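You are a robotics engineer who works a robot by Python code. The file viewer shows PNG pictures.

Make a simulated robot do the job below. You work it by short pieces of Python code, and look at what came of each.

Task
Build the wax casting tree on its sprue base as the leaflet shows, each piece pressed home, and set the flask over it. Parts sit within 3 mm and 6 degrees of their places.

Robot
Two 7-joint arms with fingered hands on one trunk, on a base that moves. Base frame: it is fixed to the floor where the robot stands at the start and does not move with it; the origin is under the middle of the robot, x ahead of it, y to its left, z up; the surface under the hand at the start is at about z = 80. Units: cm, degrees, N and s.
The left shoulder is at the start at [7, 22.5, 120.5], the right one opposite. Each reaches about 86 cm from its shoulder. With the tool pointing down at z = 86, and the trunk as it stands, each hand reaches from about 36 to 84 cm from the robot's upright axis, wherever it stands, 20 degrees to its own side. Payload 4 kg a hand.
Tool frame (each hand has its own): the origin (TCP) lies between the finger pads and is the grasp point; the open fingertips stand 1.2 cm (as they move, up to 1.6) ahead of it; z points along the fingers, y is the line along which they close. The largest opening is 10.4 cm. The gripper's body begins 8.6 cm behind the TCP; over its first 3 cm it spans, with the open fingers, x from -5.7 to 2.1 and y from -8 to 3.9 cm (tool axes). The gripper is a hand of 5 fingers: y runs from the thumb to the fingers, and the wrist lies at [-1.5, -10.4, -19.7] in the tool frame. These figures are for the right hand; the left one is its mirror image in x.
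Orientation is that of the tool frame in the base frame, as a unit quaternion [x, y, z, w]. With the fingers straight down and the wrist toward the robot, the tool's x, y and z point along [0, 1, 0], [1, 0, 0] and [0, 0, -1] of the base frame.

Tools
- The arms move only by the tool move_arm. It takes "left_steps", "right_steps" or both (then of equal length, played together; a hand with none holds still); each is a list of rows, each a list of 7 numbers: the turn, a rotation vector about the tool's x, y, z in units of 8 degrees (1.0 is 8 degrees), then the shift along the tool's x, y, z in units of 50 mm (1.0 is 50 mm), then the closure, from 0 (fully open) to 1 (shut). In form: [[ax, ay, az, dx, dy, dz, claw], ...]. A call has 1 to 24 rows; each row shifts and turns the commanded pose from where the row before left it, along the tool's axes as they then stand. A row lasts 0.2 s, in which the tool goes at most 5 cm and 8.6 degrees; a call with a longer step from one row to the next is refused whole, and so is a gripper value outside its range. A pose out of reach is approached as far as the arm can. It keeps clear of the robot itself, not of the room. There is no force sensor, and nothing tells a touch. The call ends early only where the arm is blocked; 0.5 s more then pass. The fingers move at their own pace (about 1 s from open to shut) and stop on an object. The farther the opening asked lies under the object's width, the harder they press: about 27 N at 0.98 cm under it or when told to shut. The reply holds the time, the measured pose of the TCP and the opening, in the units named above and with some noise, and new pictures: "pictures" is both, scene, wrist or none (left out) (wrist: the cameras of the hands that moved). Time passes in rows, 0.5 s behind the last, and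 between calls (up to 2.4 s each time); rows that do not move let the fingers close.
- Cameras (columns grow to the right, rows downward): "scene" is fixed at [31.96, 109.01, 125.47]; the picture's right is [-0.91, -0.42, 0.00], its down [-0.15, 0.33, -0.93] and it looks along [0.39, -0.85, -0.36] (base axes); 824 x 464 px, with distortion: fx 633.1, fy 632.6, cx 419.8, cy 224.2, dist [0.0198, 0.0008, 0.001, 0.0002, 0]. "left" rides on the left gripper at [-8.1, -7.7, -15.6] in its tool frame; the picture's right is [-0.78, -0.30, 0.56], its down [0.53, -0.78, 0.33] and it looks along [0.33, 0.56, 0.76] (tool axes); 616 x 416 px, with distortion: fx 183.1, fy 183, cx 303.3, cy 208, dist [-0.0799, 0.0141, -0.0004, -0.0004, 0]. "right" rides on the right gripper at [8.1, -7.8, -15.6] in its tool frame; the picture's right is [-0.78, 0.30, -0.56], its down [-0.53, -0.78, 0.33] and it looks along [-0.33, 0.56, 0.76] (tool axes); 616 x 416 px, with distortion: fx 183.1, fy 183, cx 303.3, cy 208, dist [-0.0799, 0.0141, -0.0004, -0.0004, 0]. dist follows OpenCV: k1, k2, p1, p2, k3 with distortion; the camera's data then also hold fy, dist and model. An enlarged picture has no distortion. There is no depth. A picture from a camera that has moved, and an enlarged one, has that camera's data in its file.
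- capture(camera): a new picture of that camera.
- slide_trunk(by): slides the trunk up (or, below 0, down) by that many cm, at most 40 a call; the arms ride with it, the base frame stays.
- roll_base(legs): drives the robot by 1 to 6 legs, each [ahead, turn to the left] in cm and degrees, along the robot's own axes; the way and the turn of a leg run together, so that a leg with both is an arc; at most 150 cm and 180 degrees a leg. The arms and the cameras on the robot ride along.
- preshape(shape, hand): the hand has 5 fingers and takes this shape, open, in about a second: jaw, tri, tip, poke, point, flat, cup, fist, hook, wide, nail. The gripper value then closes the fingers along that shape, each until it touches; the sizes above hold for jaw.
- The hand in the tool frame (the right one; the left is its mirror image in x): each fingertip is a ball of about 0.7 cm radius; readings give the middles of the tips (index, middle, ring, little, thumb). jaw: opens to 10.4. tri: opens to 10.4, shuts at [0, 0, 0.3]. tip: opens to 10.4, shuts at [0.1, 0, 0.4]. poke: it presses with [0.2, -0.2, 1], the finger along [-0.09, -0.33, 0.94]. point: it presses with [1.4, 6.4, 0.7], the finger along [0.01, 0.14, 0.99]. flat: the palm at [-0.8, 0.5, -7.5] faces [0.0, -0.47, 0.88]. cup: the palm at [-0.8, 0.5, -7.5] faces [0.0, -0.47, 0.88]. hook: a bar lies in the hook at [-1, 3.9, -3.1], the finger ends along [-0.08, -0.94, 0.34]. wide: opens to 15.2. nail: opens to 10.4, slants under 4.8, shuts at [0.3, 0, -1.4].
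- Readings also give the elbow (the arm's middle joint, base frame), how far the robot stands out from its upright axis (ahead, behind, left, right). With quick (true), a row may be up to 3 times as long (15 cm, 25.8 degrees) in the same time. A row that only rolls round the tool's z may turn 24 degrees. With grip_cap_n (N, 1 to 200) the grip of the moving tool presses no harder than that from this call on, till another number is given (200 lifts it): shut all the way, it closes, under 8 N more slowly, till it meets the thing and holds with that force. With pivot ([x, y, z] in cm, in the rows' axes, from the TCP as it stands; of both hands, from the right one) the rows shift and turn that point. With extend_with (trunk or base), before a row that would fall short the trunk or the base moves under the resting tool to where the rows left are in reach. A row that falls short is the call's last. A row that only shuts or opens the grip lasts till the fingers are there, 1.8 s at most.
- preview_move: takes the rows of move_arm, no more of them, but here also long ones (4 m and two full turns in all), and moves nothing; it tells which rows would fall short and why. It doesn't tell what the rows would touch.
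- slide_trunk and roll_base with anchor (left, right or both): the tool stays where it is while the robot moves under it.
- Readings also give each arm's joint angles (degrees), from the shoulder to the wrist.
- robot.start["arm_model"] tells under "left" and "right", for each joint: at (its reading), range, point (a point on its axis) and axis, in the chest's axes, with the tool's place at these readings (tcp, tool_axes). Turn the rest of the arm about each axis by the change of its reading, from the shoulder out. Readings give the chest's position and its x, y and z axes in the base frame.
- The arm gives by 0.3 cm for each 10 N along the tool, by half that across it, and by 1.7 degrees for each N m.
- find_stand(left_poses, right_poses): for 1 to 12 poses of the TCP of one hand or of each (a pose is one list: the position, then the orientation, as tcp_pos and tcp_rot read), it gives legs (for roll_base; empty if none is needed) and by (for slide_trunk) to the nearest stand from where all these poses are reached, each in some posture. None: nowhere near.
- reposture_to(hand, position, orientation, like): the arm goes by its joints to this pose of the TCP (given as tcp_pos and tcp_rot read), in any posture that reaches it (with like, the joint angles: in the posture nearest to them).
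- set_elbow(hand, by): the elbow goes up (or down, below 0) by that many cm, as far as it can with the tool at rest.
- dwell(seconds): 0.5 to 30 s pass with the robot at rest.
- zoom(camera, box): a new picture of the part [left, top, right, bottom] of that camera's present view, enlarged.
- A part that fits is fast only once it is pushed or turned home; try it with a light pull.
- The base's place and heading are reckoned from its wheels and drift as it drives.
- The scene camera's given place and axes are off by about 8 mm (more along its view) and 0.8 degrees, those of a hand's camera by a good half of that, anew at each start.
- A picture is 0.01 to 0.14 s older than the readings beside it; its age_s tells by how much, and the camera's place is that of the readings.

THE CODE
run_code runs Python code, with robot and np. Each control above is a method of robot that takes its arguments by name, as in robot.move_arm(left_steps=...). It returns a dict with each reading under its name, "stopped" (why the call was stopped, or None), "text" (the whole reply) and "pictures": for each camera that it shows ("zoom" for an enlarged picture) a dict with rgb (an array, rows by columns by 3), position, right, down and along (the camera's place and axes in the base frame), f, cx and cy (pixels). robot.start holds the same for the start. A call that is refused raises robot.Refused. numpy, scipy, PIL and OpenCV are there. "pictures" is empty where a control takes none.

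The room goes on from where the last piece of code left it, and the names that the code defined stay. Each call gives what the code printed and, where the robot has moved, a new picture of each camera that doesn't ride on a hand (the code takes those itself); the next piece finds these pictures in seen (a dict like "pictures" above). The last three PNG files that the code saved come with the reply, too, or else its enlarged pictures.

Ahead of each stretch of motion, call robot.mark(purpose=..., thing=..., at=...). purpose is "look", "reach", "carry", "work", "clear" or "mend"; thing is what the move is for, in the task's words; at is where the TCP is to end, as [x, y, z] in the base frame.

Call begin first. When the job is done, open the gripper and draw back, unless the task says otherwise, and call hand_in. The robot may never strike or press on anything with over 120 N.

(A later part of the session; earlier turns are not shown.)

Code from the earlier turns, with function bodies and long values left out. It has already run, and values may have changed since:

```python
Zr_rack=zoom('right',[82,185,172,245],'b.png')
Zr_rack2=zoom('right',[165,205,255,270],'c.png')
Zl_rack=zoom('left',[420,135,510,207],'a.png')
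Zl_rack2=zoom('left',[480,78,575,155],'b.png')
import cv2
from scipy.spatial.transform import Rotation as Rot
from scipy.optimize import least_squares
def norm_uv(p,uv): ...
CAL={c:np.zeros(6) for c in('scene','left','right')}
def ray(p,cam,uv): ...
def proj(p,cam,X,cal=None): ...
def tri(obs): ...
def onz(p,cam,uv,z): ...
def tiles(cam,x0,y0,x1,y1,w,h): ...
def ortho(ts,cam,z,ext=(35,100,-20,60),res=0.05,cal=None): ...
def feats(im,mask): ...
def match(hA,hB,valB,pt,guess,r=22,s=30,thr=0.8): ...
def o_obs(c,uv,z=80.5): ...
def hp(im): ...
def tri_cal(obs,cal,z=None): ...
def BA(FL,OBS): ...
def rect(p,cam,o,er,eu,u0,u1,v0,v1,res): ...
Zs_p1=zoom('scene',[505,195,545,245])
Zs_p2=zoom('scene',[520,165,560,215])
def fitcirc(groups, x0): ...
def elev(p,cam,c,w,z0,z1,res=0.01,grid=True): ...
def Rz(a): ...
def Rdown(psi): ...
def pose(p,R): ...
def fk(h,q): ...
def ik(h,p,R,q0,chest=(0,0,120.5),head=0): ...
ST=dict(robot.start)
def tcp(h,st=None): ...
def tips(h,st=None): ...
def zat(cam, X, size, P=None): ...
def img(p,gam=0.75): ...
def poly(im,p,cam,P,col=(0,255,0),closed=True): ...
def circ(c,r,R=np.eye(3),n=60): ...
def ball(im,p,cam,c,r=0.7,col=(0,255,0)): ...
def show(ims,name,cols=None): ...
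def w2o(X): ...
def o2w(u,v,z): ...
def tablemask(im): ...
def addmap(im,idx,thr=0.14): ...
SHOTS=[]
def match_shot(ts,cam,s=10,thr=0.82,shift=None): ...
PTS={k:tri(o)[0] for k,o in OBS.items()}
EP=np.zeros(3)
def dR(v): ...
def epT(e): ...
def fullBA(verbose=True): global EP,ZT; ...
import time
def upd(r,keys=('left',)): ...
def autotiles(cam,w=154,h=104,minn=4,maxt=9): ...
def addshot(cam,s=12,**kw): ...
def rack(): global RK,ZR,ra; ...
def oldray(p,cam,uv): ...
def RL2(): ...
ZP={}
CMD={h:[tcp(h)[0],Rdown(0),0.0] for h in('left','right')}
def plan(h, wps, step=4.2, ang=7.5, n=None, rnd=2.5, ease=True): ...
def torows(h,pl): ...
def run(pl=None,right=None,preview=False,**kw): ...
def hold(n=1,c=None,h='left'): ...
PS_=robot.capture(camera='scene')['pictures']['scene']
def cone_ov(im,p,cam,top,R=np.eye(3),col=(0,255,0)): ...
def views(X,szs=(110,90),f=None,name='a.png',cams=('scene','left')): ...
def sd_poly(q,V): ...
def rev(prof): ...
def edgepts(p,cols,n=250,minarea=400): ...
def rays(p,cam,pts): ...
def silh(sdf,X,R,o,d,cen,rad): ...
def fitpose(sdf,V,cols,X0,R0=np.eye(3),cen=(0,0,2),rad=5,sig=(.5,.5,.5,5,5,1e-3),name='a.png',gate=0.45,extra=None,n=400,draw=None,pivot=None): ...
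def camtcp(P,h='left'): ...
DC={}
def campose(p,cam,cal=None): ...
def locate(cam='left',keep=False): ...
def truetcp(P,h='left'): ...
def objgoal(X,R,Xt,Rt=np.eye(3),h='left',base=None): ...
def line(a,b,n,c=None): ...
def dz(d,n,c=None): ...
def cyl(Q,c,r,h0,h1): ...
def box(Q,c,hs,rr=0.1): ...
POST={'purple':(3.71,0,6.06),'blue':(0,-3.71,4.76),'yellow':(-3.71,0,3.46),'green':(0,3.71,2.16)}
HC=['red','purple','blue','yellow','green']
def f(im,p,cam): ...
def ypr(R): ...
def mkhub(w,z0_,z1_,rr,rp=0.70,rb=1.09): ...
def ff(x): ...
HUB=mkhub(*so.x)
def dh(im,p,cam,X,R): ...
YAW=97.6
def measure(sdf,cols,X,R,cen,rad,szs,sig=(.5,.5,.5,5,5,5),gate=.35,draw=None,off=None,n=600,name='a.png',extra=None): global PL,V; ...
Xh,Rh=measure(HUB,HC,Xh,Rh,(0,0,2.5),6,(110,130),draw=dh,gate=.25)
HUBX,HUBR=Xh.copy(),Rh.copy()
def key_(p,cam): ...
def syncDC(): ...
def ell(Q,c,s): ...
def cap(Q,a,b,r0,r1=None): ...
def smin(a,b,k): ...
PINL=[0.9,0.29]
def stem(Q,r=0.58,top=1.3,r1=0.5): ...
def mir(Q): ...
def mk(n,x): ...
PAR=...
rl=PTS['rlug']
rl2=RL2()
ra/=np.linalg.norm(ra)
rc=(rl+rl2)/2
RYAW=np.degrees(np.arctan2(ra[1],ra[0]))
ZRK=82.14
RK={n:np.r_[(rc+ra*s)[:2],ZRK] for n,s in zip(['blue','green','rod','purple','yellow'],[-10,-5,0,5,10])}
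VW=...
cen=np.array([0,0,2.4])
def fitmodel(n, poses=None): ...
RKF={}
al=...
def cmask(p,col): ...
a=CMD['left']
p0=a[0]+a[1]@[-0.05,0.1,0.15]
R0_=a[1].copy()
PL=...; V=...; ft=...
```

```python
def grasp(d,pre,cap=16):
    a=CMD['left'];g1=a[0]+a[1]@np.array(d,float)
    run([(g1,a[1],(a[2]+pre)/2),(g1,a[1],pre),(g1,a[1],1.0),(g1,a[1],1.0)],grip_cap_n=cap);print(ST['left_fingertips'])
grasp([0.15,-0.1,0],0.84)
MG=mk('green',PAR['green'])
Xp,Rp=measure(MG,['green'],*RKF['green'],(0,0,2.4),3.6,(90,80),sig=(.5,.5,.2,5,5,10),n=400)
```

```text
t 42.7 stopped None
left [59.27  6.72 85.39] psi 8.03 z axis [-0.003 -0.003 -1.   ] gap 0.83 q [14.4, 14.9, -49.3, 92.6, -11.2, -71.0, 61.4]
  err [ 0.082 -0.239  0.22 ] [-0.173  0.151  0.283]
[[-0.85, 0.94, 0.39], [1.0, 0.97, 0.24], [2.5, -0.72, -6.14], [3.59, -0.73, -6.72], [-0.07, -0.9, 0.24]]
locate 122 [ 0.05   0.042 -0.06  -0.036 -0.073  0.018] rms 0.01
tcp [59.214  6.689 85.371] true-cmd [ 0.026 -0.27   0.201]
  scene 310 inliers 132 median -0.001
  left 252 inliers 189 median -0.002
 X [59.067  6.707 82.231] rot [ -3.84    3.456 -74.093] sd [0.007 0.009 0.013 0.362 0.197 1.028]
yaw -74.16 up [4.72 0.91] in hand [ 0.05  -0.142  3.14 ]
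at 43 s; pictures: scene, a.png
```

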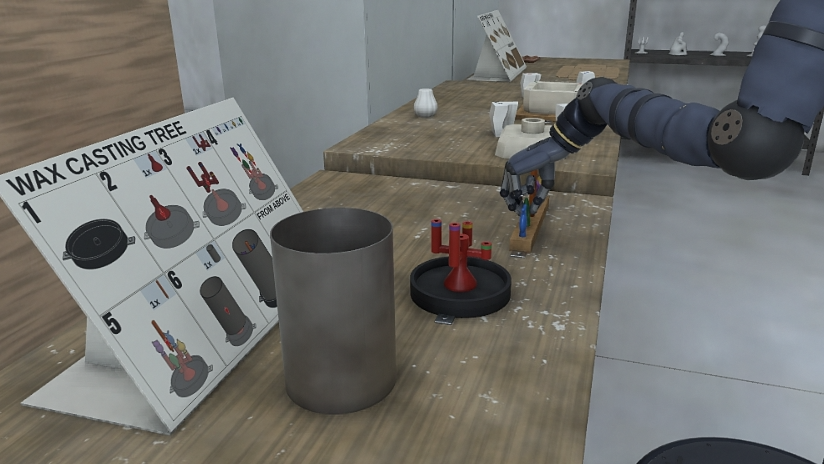

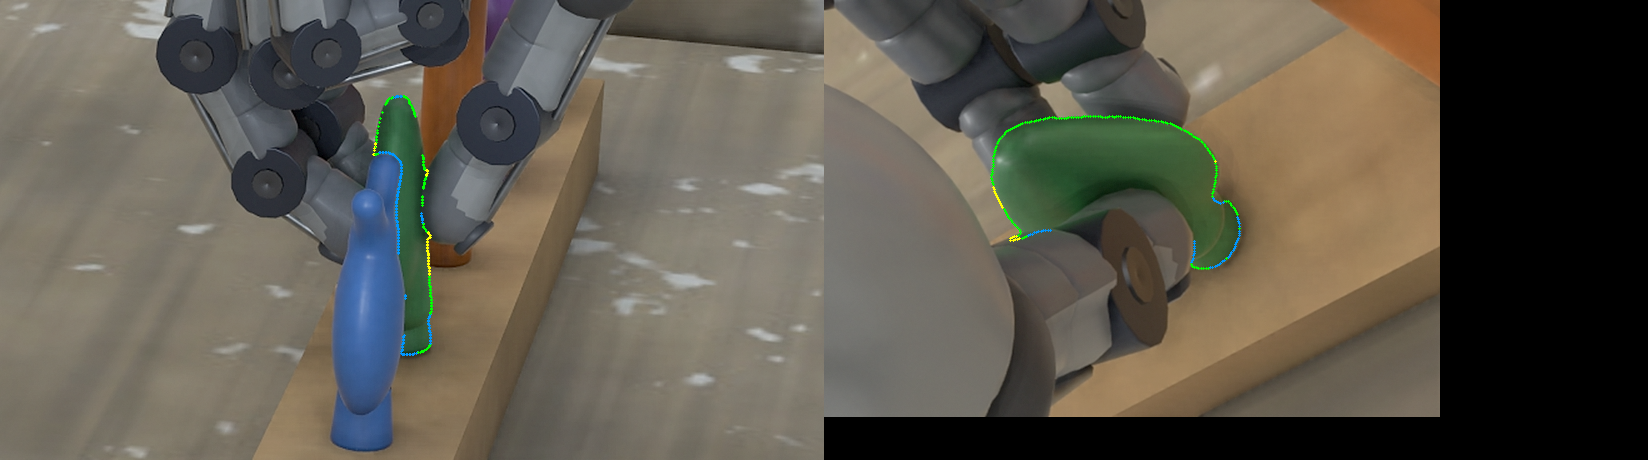

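```python
def sock(n):
    x,y,h=POST[n] if n in POST else(0,0,2.77);return HUBX+HUBR@[x,y,h]
TY=YAW-180
def carry(n,X,R,thing,hover=1.9,lift=6.5,via=None,Rt=None,step=3.8):
    Rt=Rz(TY) if Rt is None else Rt
    gl=objgoal(X,R,sock(n)+[0,0,hover],Rt);a=CMD['left'];up=R[:,2]
    robot.mark(purpose='carry',thing=thing,at=(gl[0]-[0,0,hover]).tolist())
    pt,Rq=truetcp(PL);inh=((X-pt)@Rq,Rq.T@R)
    pre=line(a,(a[0]+up*0.5,a[1]),1)+line(a,(a[0]+up*1.6,a[1]),1)
    keep=CMD['left'];CMD['left']=[pre[-1][0],a[1],a[2]]
    wps=[(a[0]+[0,0,lift],None,None)]+(via(gl) if via else [(gl[0]+[0,-2.5,1.6],gl[1],None)])+[(gl[0],gl[1],None)]
    pl=pre+plan('left',wps,step=step,rnd=1.8);CMD['left']=keep
    txt=robot.preview_move(left_steps=torows('left',pl))['text']
    assert txt.startswith('every row'),txt
    run(pl);print(ST['left_fingertips'])
    pt,Rq=truetcp(locate(keep=True));return pt+Rq@inh[0],Rq@inh[1]
def dp(im,p,cam,X,R):
    for n in list(POST)+['c']: poly(im,p,cam,circ(sock(n),.31,HUBR),(255,255,255))
Xp,Rp=carry('green',Xp,Rp,'green wax leaf',lift=7.5)
print('expected',Xp)
Xp,Rp=measure(MG,['green'],Xp,Rp,(0,0,2.0),3.8,(90,80),sig=(.5,.5,.5,5,5,10),n=400,draw=dp,off=(0,0,1.2));print(sock('green'))
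```

```text
t 45.6 stopped None
left [58.08 31.02 93.31] psi -0.24 z axis [ 0.082 -0.    -0.997] gap 0.81 q [1.3, 55.4, -30.0, 112.3, 16.7, -49.7, 48.6]
  err [-0.013 -0.052  0.109] [-0.257  0.106  0.263]
[[-0.89, 0.97, 0.28], [1.03, 0.99, 0.31], [2.51, -0.55, -6.46], [3.7, -0.59, -6.96], [0.01, -0.89, 0.23]]
locate 118 [-0.044 -0.04  -0.187  0.076 -0.05  -0.001] rms 0.01
expected [58.085 30.999 90.098]
locate 122 [-0.045 -0.04  -0.187  0.077 -0.05  -0.   ] rms 0.011
tcp [57.968 30.945 93.238] true-cmd [-0.125 -0.128  0.038]
  scene 342 inliers 253 median 0.01
  left 258 inliers 190 median 0.013
 X [58.156 31.065 90.028] rot [  1.245   0.78  -90.503] sd [0.005 0.008 0.011 0.25  0.14  0.499]
yaw -90.50 up [-0.3  -1.29] in hand [ 0.115 -0.077  3.215]
[58.184 30.852 88.358]
at 46 s; pictures: scene, a.png
```

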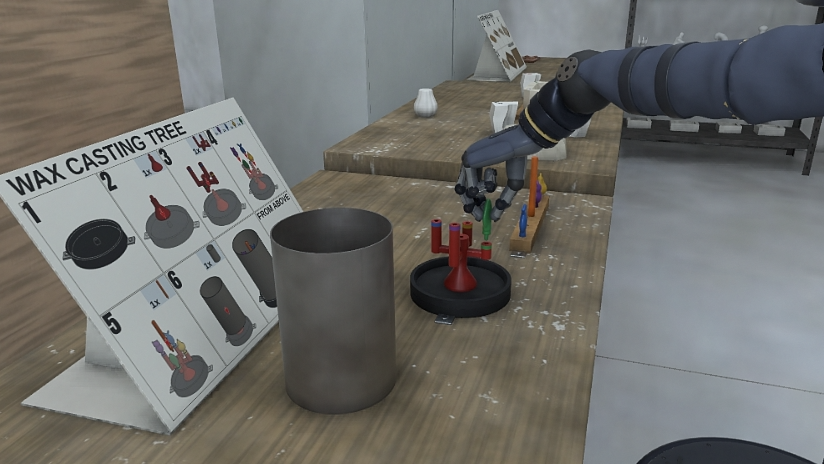

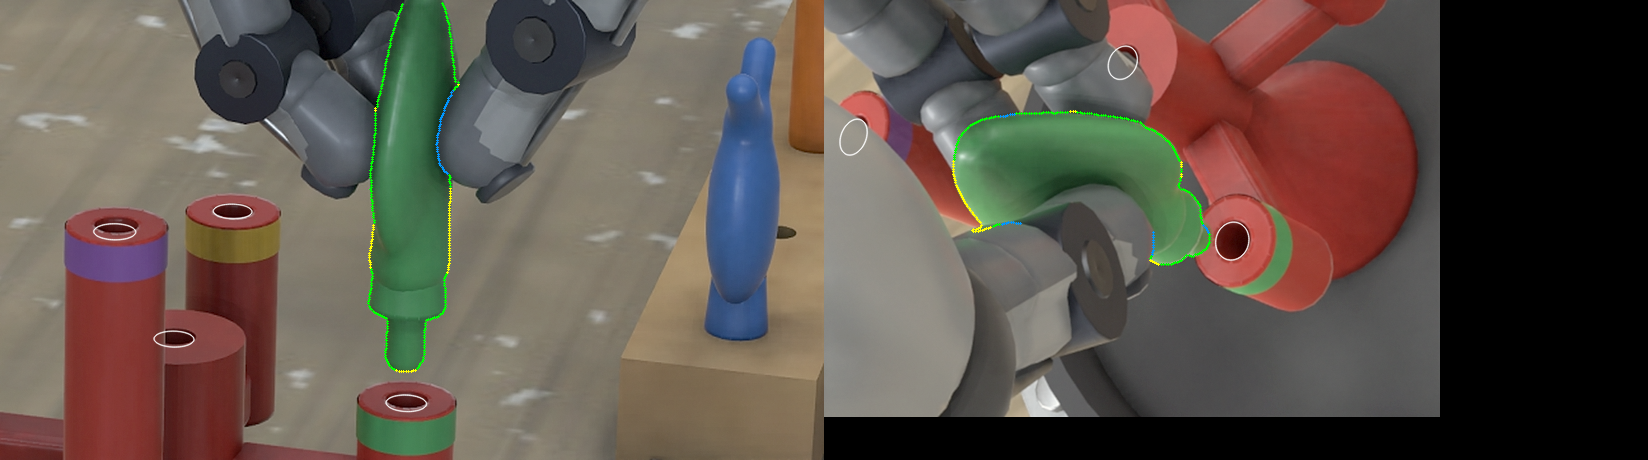

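```python
Vt={'scene':zat('scene',HUBX+[0,0,2.2],105,PS_),'left':zat('left',HUBX+[0,0,1.5],120,PL)}
HUBX,HUBR=fitpose(HUB,Vt,HC,HUBX,HUBR,cen=(0,0,2.5),rad=6,sig=(.5,.5,.5,1,1,5),n=700,gate=.12,draw=dh,name='a.png');print(ypr(HUBR),sock('green'))
Vp={'scene':zat('scene',Xp+[0,0,2.2],100,PS_),'left':zat('left',Xp+[0,0,2],66,PL)}
pa=zat('scene',Xp+[0,0,-0.5],56,PS_)
show([img(Vp['scene']),img(Vp['left']),img(pa),elev(Vp['scene'],'scene',Xp,2,Xp[2]-2,Xp[2]+5.5,res=0.016)],'b.png',2)
```

```text
scene 571 inliers 553 median 0.009
  left 338 inliers 233 median 0.022
 X [61.849 31.329 86.217] rot [ 0.044 -0.004 97.405] sd [0.004 0.007 0.006 0.122 0.09  0.072]
yaw 97.41 up [ 0.03 -0.03] [58.171 30.85  88.378]
Traceback (most recent call last):
  File "code45", line 6, in <module>
    show([img(Vp['scene']),img(Vp['left']),img(pa),elev(Vp['scene'],'scene',Xp,2,Xp[2]-2,Xp[2]+5.5,res=0.016)],'b.png',2)
                                                   ~~~~^^^^^^^^^^^^^^^^^^^^^^^^^^^^^^^^^^^^^^^^^^^^^^^^^^^^^^
  File "code16", line 19, in elev
    im=g(im)
TypeError: 'tuple' object is not callable
at 46 s; pictures: a.png
```

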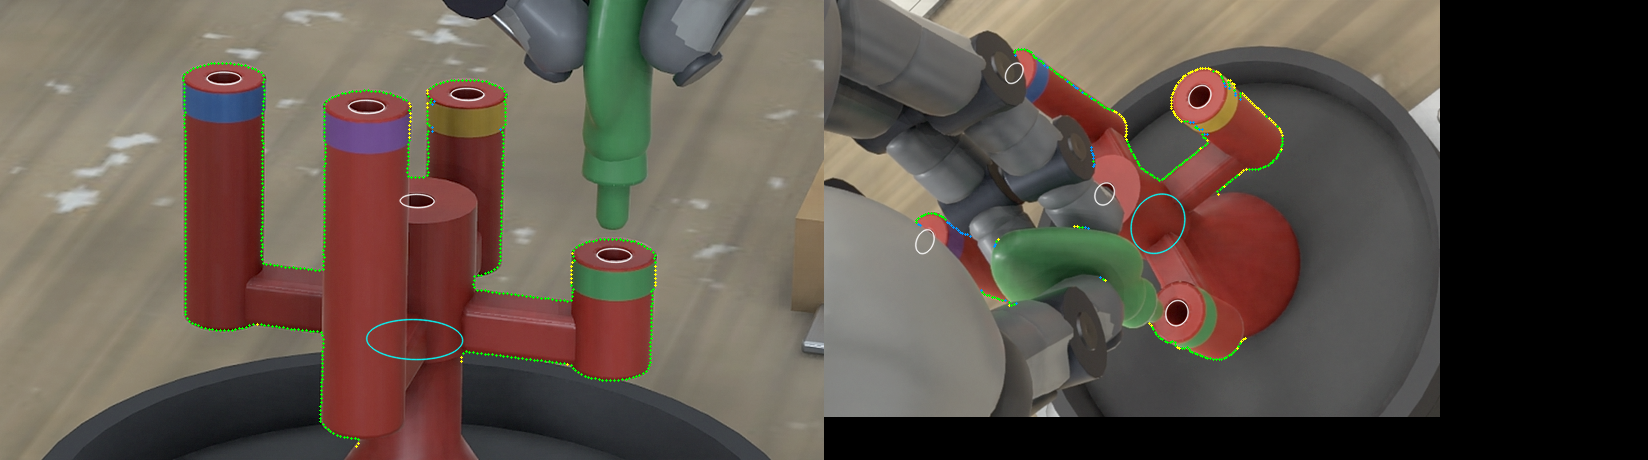

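```python
def elev(p,cam,c,w,z0,z1,res=0.01):
    o,_=campose(p,cam);d=np.r_[c[:2]-o[:2],0];d/=np.linalg.norm(d);er=np.array([d[1],-d[0],0])
    im=img({'rgb':rect(p,cam,np.array(c,float),er,np.array([0,0,1.]),-w,w,z0,z1,res)},0.6)
    for z in np.arange(np.ceil(z0*2)/2,z1,0.5):
        v=int(round((z1-z)/res));cv2.line(im,(0,v),(14,v),(255,255,255),1);cv2.line(im,(int(w/res)-3,v),(int(w/res)+3,v),(255,255,255),1);cv2.putText(im,'%.1f'%z,(16,v+4),0,0.4,(255,255,255),1)
    return im
show([img(Vp['scene']),img(Vp['left']),img(pa),elev(Vp['scene'],'scene',Xp,3,-1.5,5.5,res=0.0152)],'b.png',2)
```

```text
at 46 s; pictures: b.png
```

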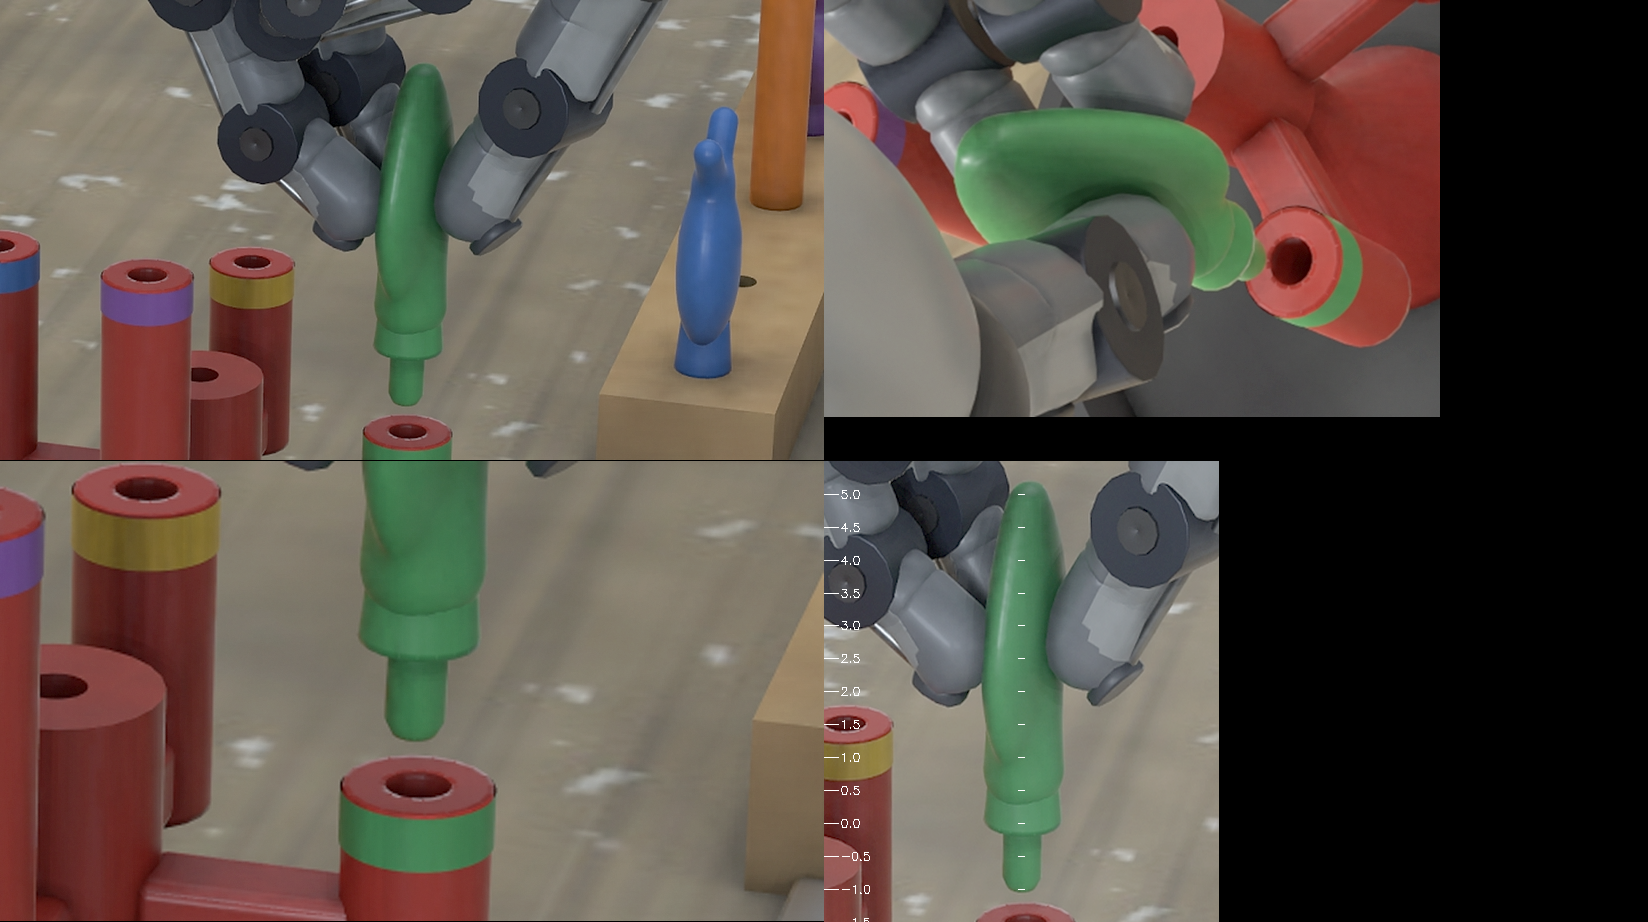

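```python
def stem(Q,r=0.58,top=1.3,r1=0.44):
    rho=np.hypot(Q[...,0],Q[...,1]);q=np.stack([rho,Q[...,2]],-1)
    pr=[(.2,-1.0),(.285,-.84),(.285,0),(r,0),(r1,top)];return sd_poly(q,pr+[(-a,b) for a,b in pr[::-1]])
mk0=mk
def mk(n,x):
    A=np.array
    if n=='green': return lambda Q: np.minimum(stem(Q),smin(smin(ell(Q,A([0,0,x[0]]),A(x[1:4])),ell(Q,A([0,0,x[4]]),A(x[5:8])),0.1),cap(Q,(0,0,x[8]),(0,0,x[9]),x[10],x[11]),x[12]))
    return mk0(n,x)
PAR['green']=[2.65,1.37,.445,1.9,3.58,.86,.45,1.54,.85,3.0,.57,.35,.2]
ZRK=82.19
def jointfit(n,Vp,X,R,thr=.3,static=True):
    D=[];cen=np.array([0,0,2.1]);S=mk(n,PAR[n]);X0=np.r_[RK[n][:2],ZRK];R0=Rz(RYAW)
    for p,cam,held in [(p,c,0) for p,c in VW[n]]+[(p,c.rstrip('012'),1) for c,p in Vp.items()]:
        pts=edgepts(p,[n],260 if held else 100);o,d=rays(p,cam,pts);k=np.abs(silh(S,*((X,R) if held else(X0,R0)),o,d,cen,3.8))<thr;D.append((p,pts[k],o,d[k],held))
    x0=np.r_[np.zeros(10),PAR[n]];sg=np.r_[.3,.3,.3,.5,.5,1.,.05,.05,.03,.1,np.full(len(PAR[n]),.12)]
    def un(x):
        Rn=dR(x[3:6]*10)@R;return (X+x[:3]+R@cen-Rn@cen,Rn),(X0+x[6:9],Rz(RYAW+x[9]*10))
    def res(x):
        h,s=un(x);S=mk(n,x[10:]);return [silh(S,*(h if held else s),o,d,cen,3.8) for _,_,o,d,held in D]
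    x=x0.copy()
    for sc in(.07,.025):
        def f(x):
            e=np.concatenate(res(x))/sc;return np.r_[0.6*np.sign(e)*np.sqrt(np.log1p(e*e)),(x-x0)/sg]
        so=least_squares(f,x,jac=lambda x:np.array([(f(x+.004*e)-f(x-.004*e))/.008 for e in np.eye(len(x))]).T,max_nfev=8);x=so.x
    ims=[]
    for (p,pts,_,_,_),e in zip(D,res(x)):
        im=img(p)
        for uv,ee in zip(pts,e): cv2.circle(im,(int(round(uv[0])),int(round(uv[1]))),1,(0,255,0) if abs(ee)<.03 else((255,255,0) if ee>0 else(0,150,255)),-1)
        c=pts.mean(0).astype(int);ims.append(np.pad(im,((200,200),(200,200),(0,0)))[c[1]:c[1]+400,c[0]:c[0]+400])
    show(ims,'a.png',4);PAR[n]=list(x[10:]);h,s=un(x);print(n,x[6:10],x[10:]);print('held',h[0],ypr(h[1]),'sd',(np.sqrt(np.diag(np.linalg.inv(so.jac.T@so.jac)))[:6]*[1,1,1,10,10,10]));return h
t=time.time();Xp,Rp=jointfit('green',Vp,Xp+[0,0,.05],Rp);print(time.time()-t);MG=mk('green',PAR['green'])
```

```text
green [ 0.002 -0.02  -0.004  0.049] [2.634 1.414 0.51  1.977 3.589 0.886 0.481 1.553 0.837 3.    0.617 0.356 0.251]
held [58.14  31.078 90.058] yaw -87.88 up [-0.53 -0.63] sd [0.004 0.007 0.011 0.214 0.113 0.544]
56.84127354621887
at 46 s; pictures: a.png
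```

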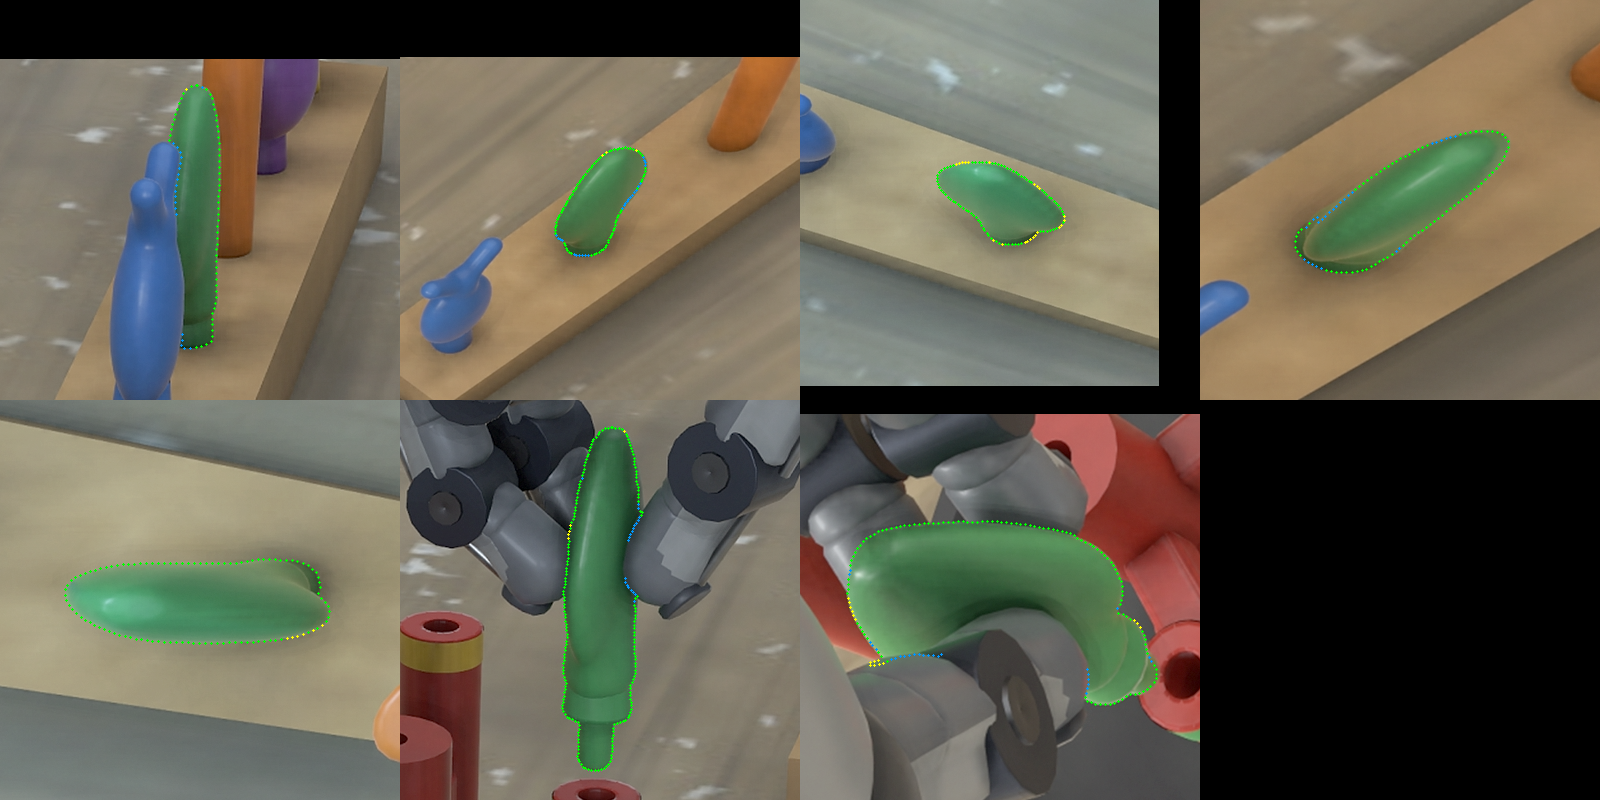

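```python
TY=97.5-180
g1=objgoal(Xp,Rp,sock('green')+[0,0,1.22],Rz(TY))
run(line(CMD['left'],g1,2))
PC=(0,0,2.1)
Xp,Rp=measure(MG,['green'],sock('green')+[0,0,1.22],Rz(TY),PC,3.8,(95,70),sig=(.5,.5,.5,5,5,10),n=400,draw=dp,gate=.2)
def tiperr(n,X,R): return X+R@[0,0,-1.0]-sock(n)
print('tip',tiperr('green',Xp,Rp))
```

```text
t 46.3 stopped None
left [58.13 30.73 92.88] psi 4.87 z axis [ 0.073  0.003 -0.997] gap 0.81 q [1.2, 52.1, -29.1, 112.2, 13.2, -54.4, 52.2]
  err [-0.02  -0.147  0.139] [ 0.183  0.088 -0.023]
locate 121 [ 0.087  0.053 -0.035  0.059 -0.063  0.071] rms 0.011
tcp [58.104 30.641 92.856] true-cmd [-0.046 -0.236  0.115]
  scene 314 inliers 303 median 0.002
  left 227 inliers 216 median -0.002
 X [58.243 30.783 89.675] rot [  0.406   0.101 -81.881] sd [0.004 0.007 0.009 0.237 0.126 0.69 ]
yaw -81.88 up [-0.17 -0.34] in hand [ 0.139 -0.086  3.184]
tip [ 0.075 -0.061  0.297]
at 46 s; pictures: scene, a.png
```

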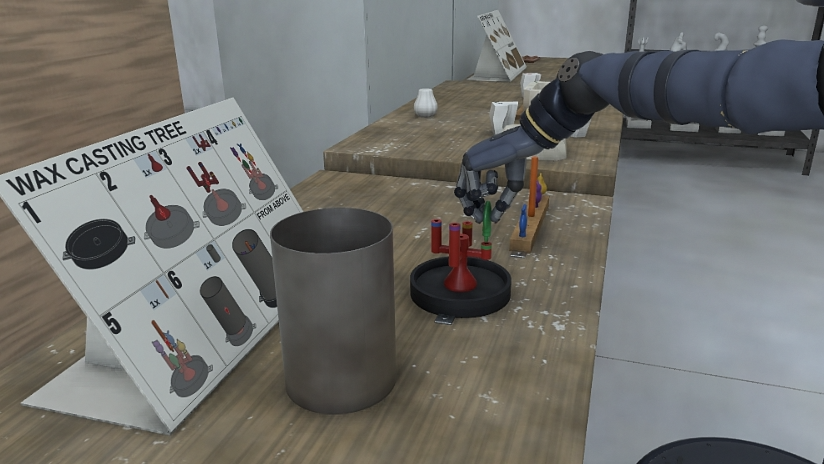

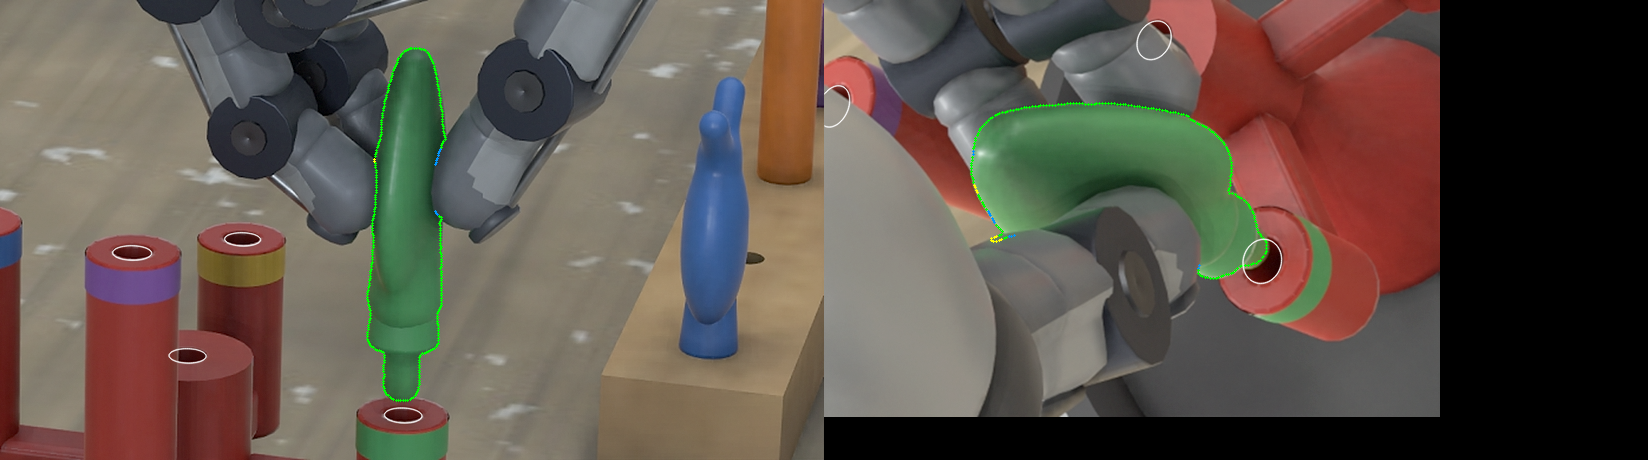

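```python
def insert(n,X,R,Rt=None,stop=0.12,k=1.0):
    Rt=Rz(TY) if Rt is None else Rt;s=sock(n);h=X[2]-s[2]
    g1=objgoal(X,R,s+[0,0,min(h,1.2)],Rt);g2=objgoal(X,R,s+[0,0,stop],Rt)
    run(line(CMD['left'],g1,1)+line(g1,g2,4));print(ST['left_fingertips']);return s+[0,0,stop+.03],Rt
Xp,Rp=insert('green',Xp,Rp)
Xp,Rp=measure(MG,['green'],Xp,Rp,PC,3.8,(95,70),sig=(.5,.5,.5,5,5,10),n=400,draw=dp,gate=.2);print('shoulder',Xp-sock('green'))
```

```text
t 47.6 stopped None
left [58.17 30.86 91.62] psi 4.48 z axis [ 0.07  -0.007 -0.998] gap 0.81 q [0.8, 51.7, -29.4, 110.2, 13.6, -51.9, 51.6]
  err [ 0.082 -0.102  0.056] [-0.036  0.134  0.166]
[[-0.89, 0.97, 0.28], [1.03, 0.99, 0.31], [2.51, -0.55, -6.46], [3.7, -0.59, -6.96], [0.01, -0.89, 0.23]]
locate 123 [-0.019  0.046 -0.118  0.064 -0.037  0.038] rms 0.011
tcp [58.056 30.771 91.684] true-cmd [-0.032 -0.191  0.12 ]
  scene 318 inliers 272 median 0.001
  left 249 inliers 197 median -0.002
 X [58.173 30.86  88.503] rot [ -0.71   -0.212 -82.466] sd [0.004 0.007 0.011 0.265 0.141 0.645]
yaw -82.47 up [0.28 0.62] in hand [ 0.123 -0.095  3.181]
shoulder [0.002 0.01  0.125]
at 48 s; pictures: scene, a.png
```

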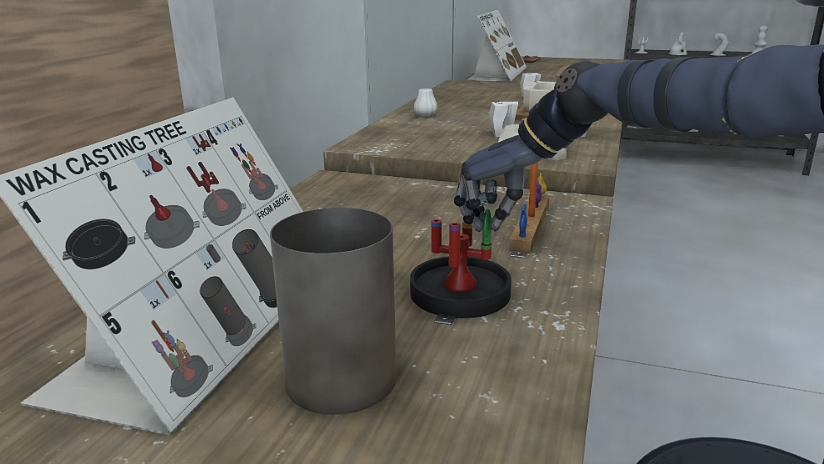

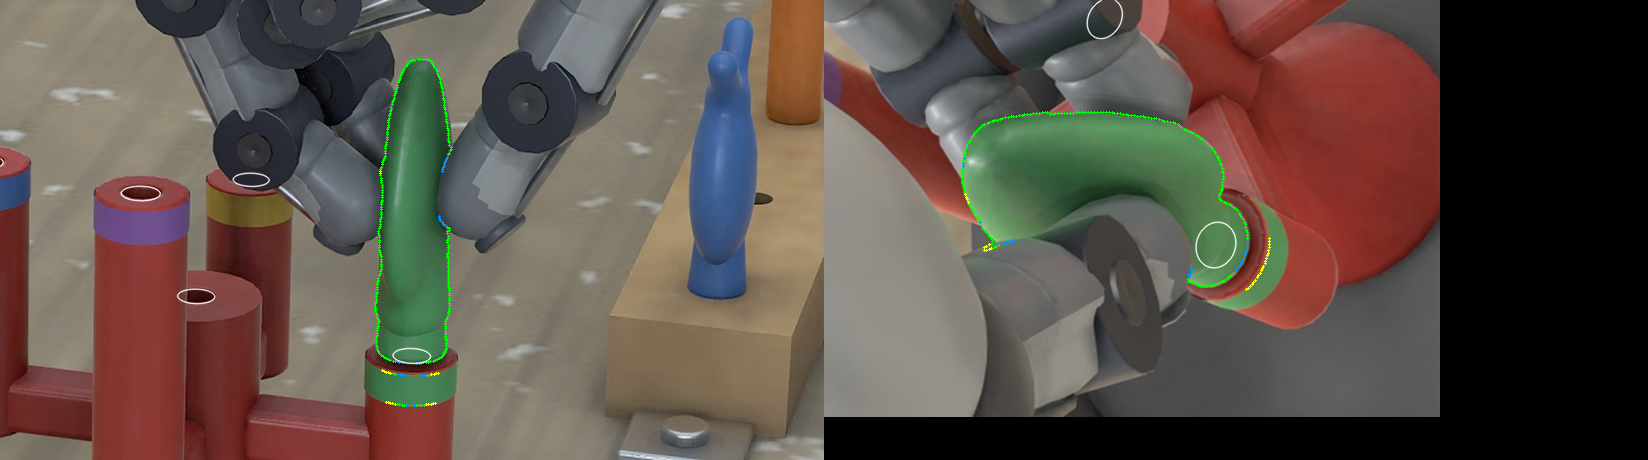

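```python
robot.mark(purpose='work',thing='green wax leaf',at=(CMD['left'][0]-[0,0,.15]).tolist())
run(dz(-0.5,3));print(ST['left_fingertips'])
Xp,Rp=measure(MG,['green'],sock('green'),Rp,PC,3.8,(95,70),sig=(.5,.5,.5,5,5,10),n=400,draw=dp,gate=.2);print('shoulder',Xp-sock('green'))
```

```text
t 48.4 stopped None
left [58.04 30.82 91.55] psi 4.25 z axis [ 0.075 -0.01  -0.997] gap 0.82 q [0.7, 51.3, -29.5, 109.8, 13.0, -51.4, 51.6]
  err [-0.048 -0.142  0.486] [-0.178 -0.2   -0.078]
[[-0.71, 0.87, 0.27], [1.03, 0.99, 0.31], [2.49, -0.41, -6.63], [3.7, -0.59, -6.96], [0.12, -0.9, 0.22]]
locate 118 [-0.022 -0.058 -0.133  0.033 -0.067  0.043] rms 0.01
tcp [58.054 30.651 91.53 ] true-cmd [-0.034 -0.311  0.466]
  scene 349 inliers 260 median -0.002
  left 254 inliers 208 median -0.003
 X [58.169 30.829 88.384] rot [ -0.377  -0.147 -82.53 ] sd [0.004 0.007 0.011 0.25  0.139 0.451]
yaw -82.53 up [0.13 0.35] in hand [ 0.211 -0.108  3.144]
shoulder [-0.002 -0.021  0.006]
at 48 s; pictures: scene, a.png
```

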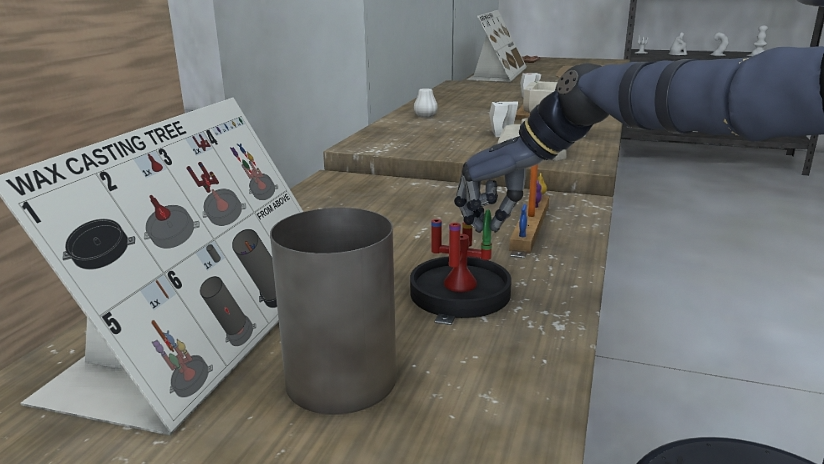

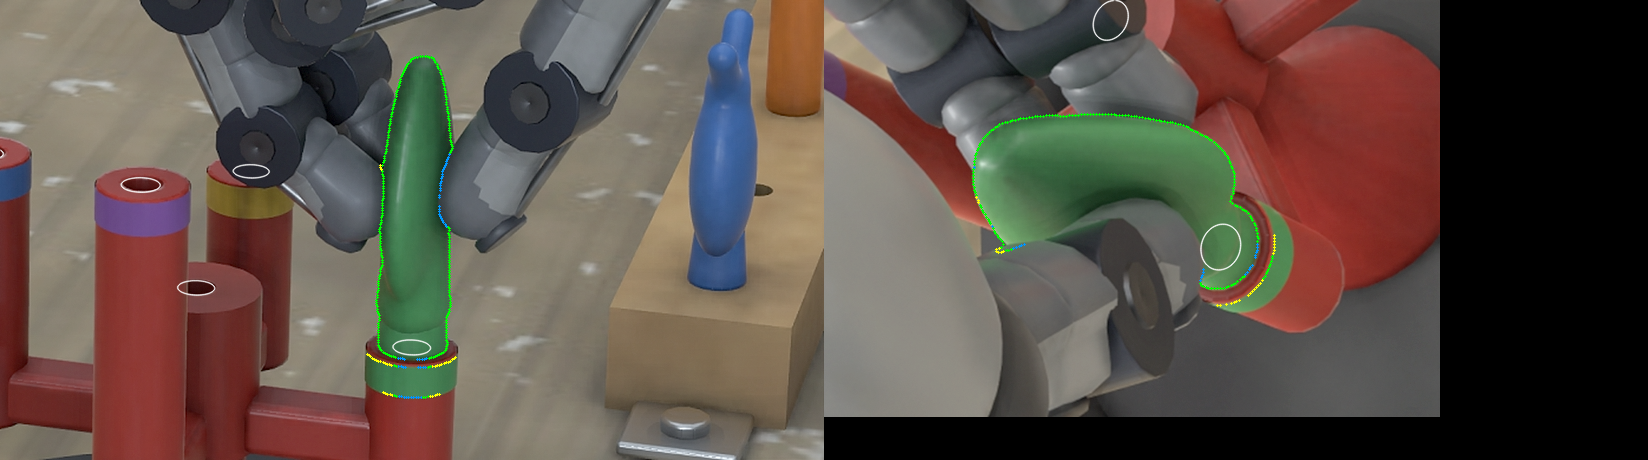

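```python
run(dz(0.54,3));print(ST['left_fingertips'])
Xp,Rp=measure(MG,['green'],sock('green'),Rp,PC,3.8,(95,70),sig=(.5,.5,.5,5,5,10),n=400,draw=dp,gate=.2);print('shoulder',Xp-sock('green'))
```

```text
t 49.2 stopped None
left [58.04 30.73 91.53] psi 4.41 z axis [ 0.068 -0.009 -0.998] gap 0.81 q [0.7, 51.6, -29.4, 110.3, 13.5, -52.0, 51.6]
  err [-0.048 -0.232 -0.074] [-0.118  0.208  0.085]
[[-0.71, 0.87, 0.27], [1.04, 1.04, 0.3], [2.49, -0.41, -6.63], [3.7, -0.59, -6.96], [0.02, -0.91, 0.17]]
locate 119 [-0.059 -0.045 -0.078  0.106  0.032 -0.016] rms 0.011
tcp [58.044 30.686 91.606] true-cmd [-0.044 -0.277  0.002]
  scene 339 inliers 264 median -0.002
  left 260 inliers 208 median -0.003
 X [58.174 30.839 88.397] rot [ -0.504  -0.253 -82.8  ] sd [0.004 0.007 0.01  0.238 0.137 0.634]
yaw -82.80 up [0.13 0.5 ] in hand [ 0.188 -0.077  3.209]
shoulder [ 0.003 -0.011  0.019]
at 49 s; pictures: scene, a.png
```

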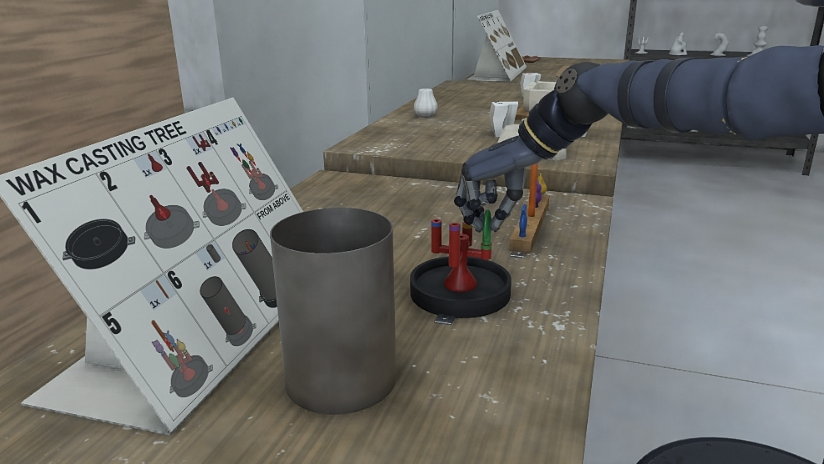

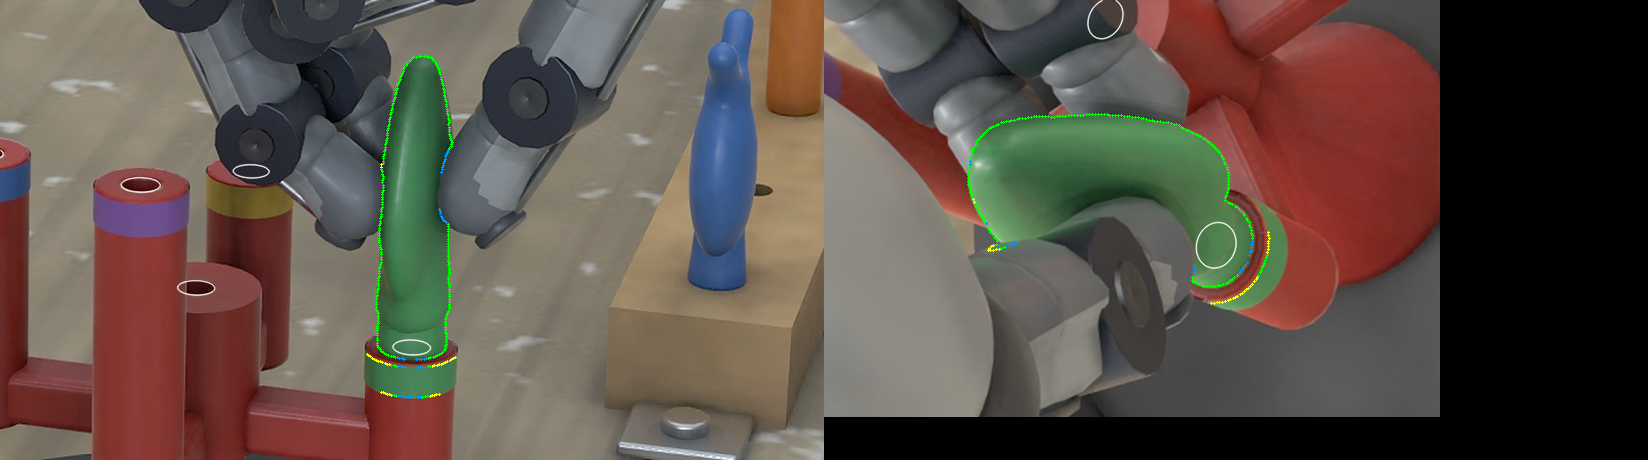

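```python
run(dz(0.18,1));print(ST['left_fingertips'])
Xp,Rp=measure(MG,['green'],sock('green'),Rp,PC,3.8,(95,70),sig=(.5,.5,.5,5,5,10),n=400,draw=dp,gate=.3);print('shoulder',Xp-sock('green'))
```

```text
t 49.6 stopped None
left [58.03 30.74 91.56] psi 4.32 z axis [ 0.065 -0.009 -0.998] gap 0.79 q [0.7, 51.7, -29.4, 110.3, 13.6, -52.1, 51.5]
  err [-0.058 -0.222 -0.224] [-0.12   0.372  0.001]
[[-0.63, 0.92, 0.31], [0.99, 0.94, 0.43], [2.49, -0.41, -6.63], [3.7, -0.59, -6.96], [0.02, -0.91, 0.17]]
locate 119 [-0.062 -0.047 -0.078  0.106  0.034 -0.012] rms 0.011
tcp [58.041 30.697 91.64 ] true-cmd [-0.047 -0.265 -0.144]
  scene 377 inliers 266 median 0.001
  left 306 inliers 205 median -0.004
 X [58.177 30.838 88.398] rot [ -0.637  -0.22  -82.726] sd [0.004 0.007 0.009 0.25  0.129 0.643]
yaw -82.73 up [0.23 0.57] in hand [ 0.175 -0.072  3.242]
shoulder [ 0.006 -0.012  0.02 ]
at 50 s; pictures: scene, a.png
```

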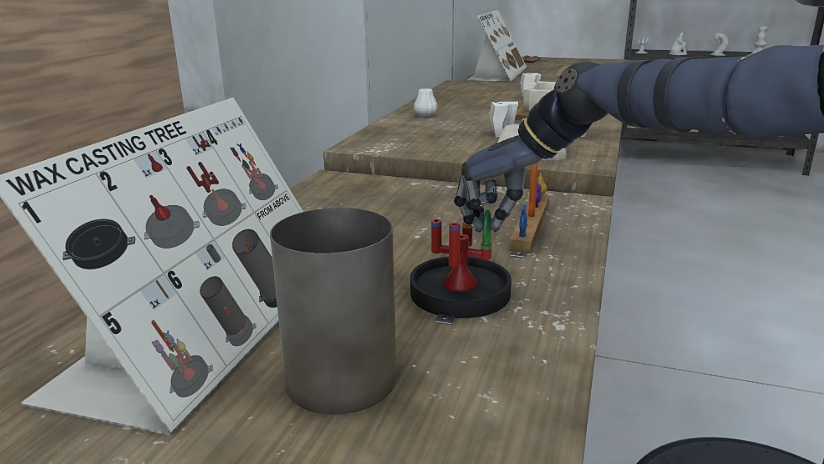

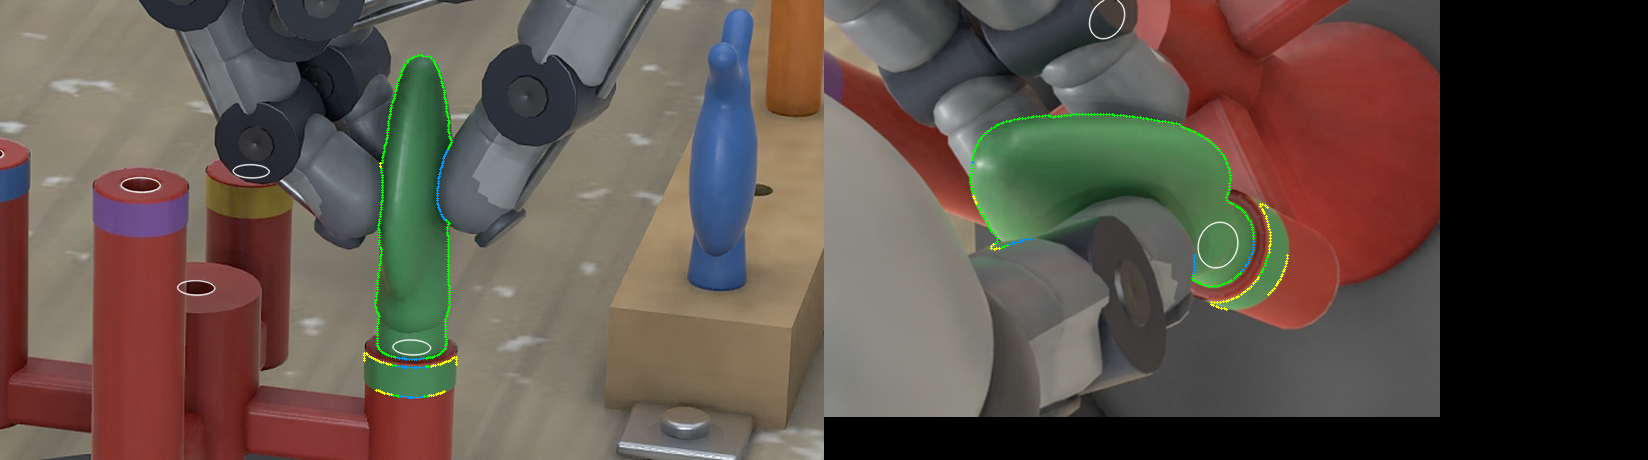

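```python
def release_reach(thing0,thing,c_open,up,X,hgt,psi,claw,bias,zsafe,Rg=None,over=None):
    a=CMD['left'];p0=a[0]-[0,0,0.2];R0_=a[1].copy()
    robot.mark(purpose='clear',thing=thing0,at=(p0+[0,0,up]).tolist())
    run([(p0,R0_,c_open)]*2+line((p0,R0_),(p0+[0,0,up*0.6],R0_),2,c_open)) if False else None
    Rg=Rdown(psi) if Rg is None else Rg;tg=X+[0,0,hgt]-Rg@[0.02,-0.05,0.35]-np.array(bias)
    run([(p0,R0_,c_open)]*2)
    print(ST['left_fingertips'])
    pl=plan('left',[(p0+[0,0,up],None,None)]+(over or [])+[(np.r_[tg[:2],zsafe],Rg,claw),(tg+[0,0,3],None,None),(tg,None,None)],rnd=1.6)
    txt=robot.preview_move(left_steps=torows('left',pl))['text'];assert txt.startswith('every row'),txt
    robot.mark(purpose='reach',thing=thing,at=tg.tolist())
    run(pl);print(ST['left_fingertips'])
    global PL,V
    PL=locate(keep=True);pt,Rt=truetcp(PL);d=(X+[0,0,hgt]-pt)@Rt;print(pt,pt-CMD['left'][0],'piece in tool',d)
    V=views(X+[0,0,hgt+1.7],(120,110),ft,'a.png');return d
RK={n:np.r_[RK[n][:2]+[0,-0.015],ZRK] for n in RK}
d=release_reach('green wax leaf','yellow wax pear',0.7,5.5,RK['yellow'],2.05,RYAW+90,0.53,(0,-0.26,0.13),96.5)
```

```text
t 50.5 stopped None
left [58.14 30.76 91.71] psi 4.57 z axis [ 0.071 -0.006 -0.997] gap 2.02 q [0.8, 51.6, -29.3, 110.3, 13.5, -52.2, 51.5]
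  err [ 0.052 -0.202  0.126] [0.044 0.053 0.254]
[[-0.74, 1.75, 0.34], [0.92, 1.72, 0.42], [2.56, -0.5, -6.54], [3.7, -0.59, -6.96], [0.06, -1.71, 0.24]]
t 54.3 stopped None
left [61.2  -8.06 84.45] psi 7.54 z axis [-0.001 -0.002 -1.   ] gap 4.67 q [36.1, -1.7, -77.2, 67.1, -2.1, -73.0, 84.1]
  err [ 0.014 -0.166 -0.01 ] [-0.086  0.075 -0.202]
[[-0.81, 3.05, 0.38], [0.96, 3.16, 0.41], [2.51, -0.73, -5.56], [3.66, -0.95, -6.15], [0.11, -3.32, 0.27]]
locate 85 [ 0.119 -0.027 -0.037 -0.078 -0.097 -0.077] rms 0.009
[61.146 -8.151 84.433] [-0.039 -0.257 -0.027] piece in tool [ 0.012 -0.011  0.193]
at 54 s; pictures: scene, a.png
```

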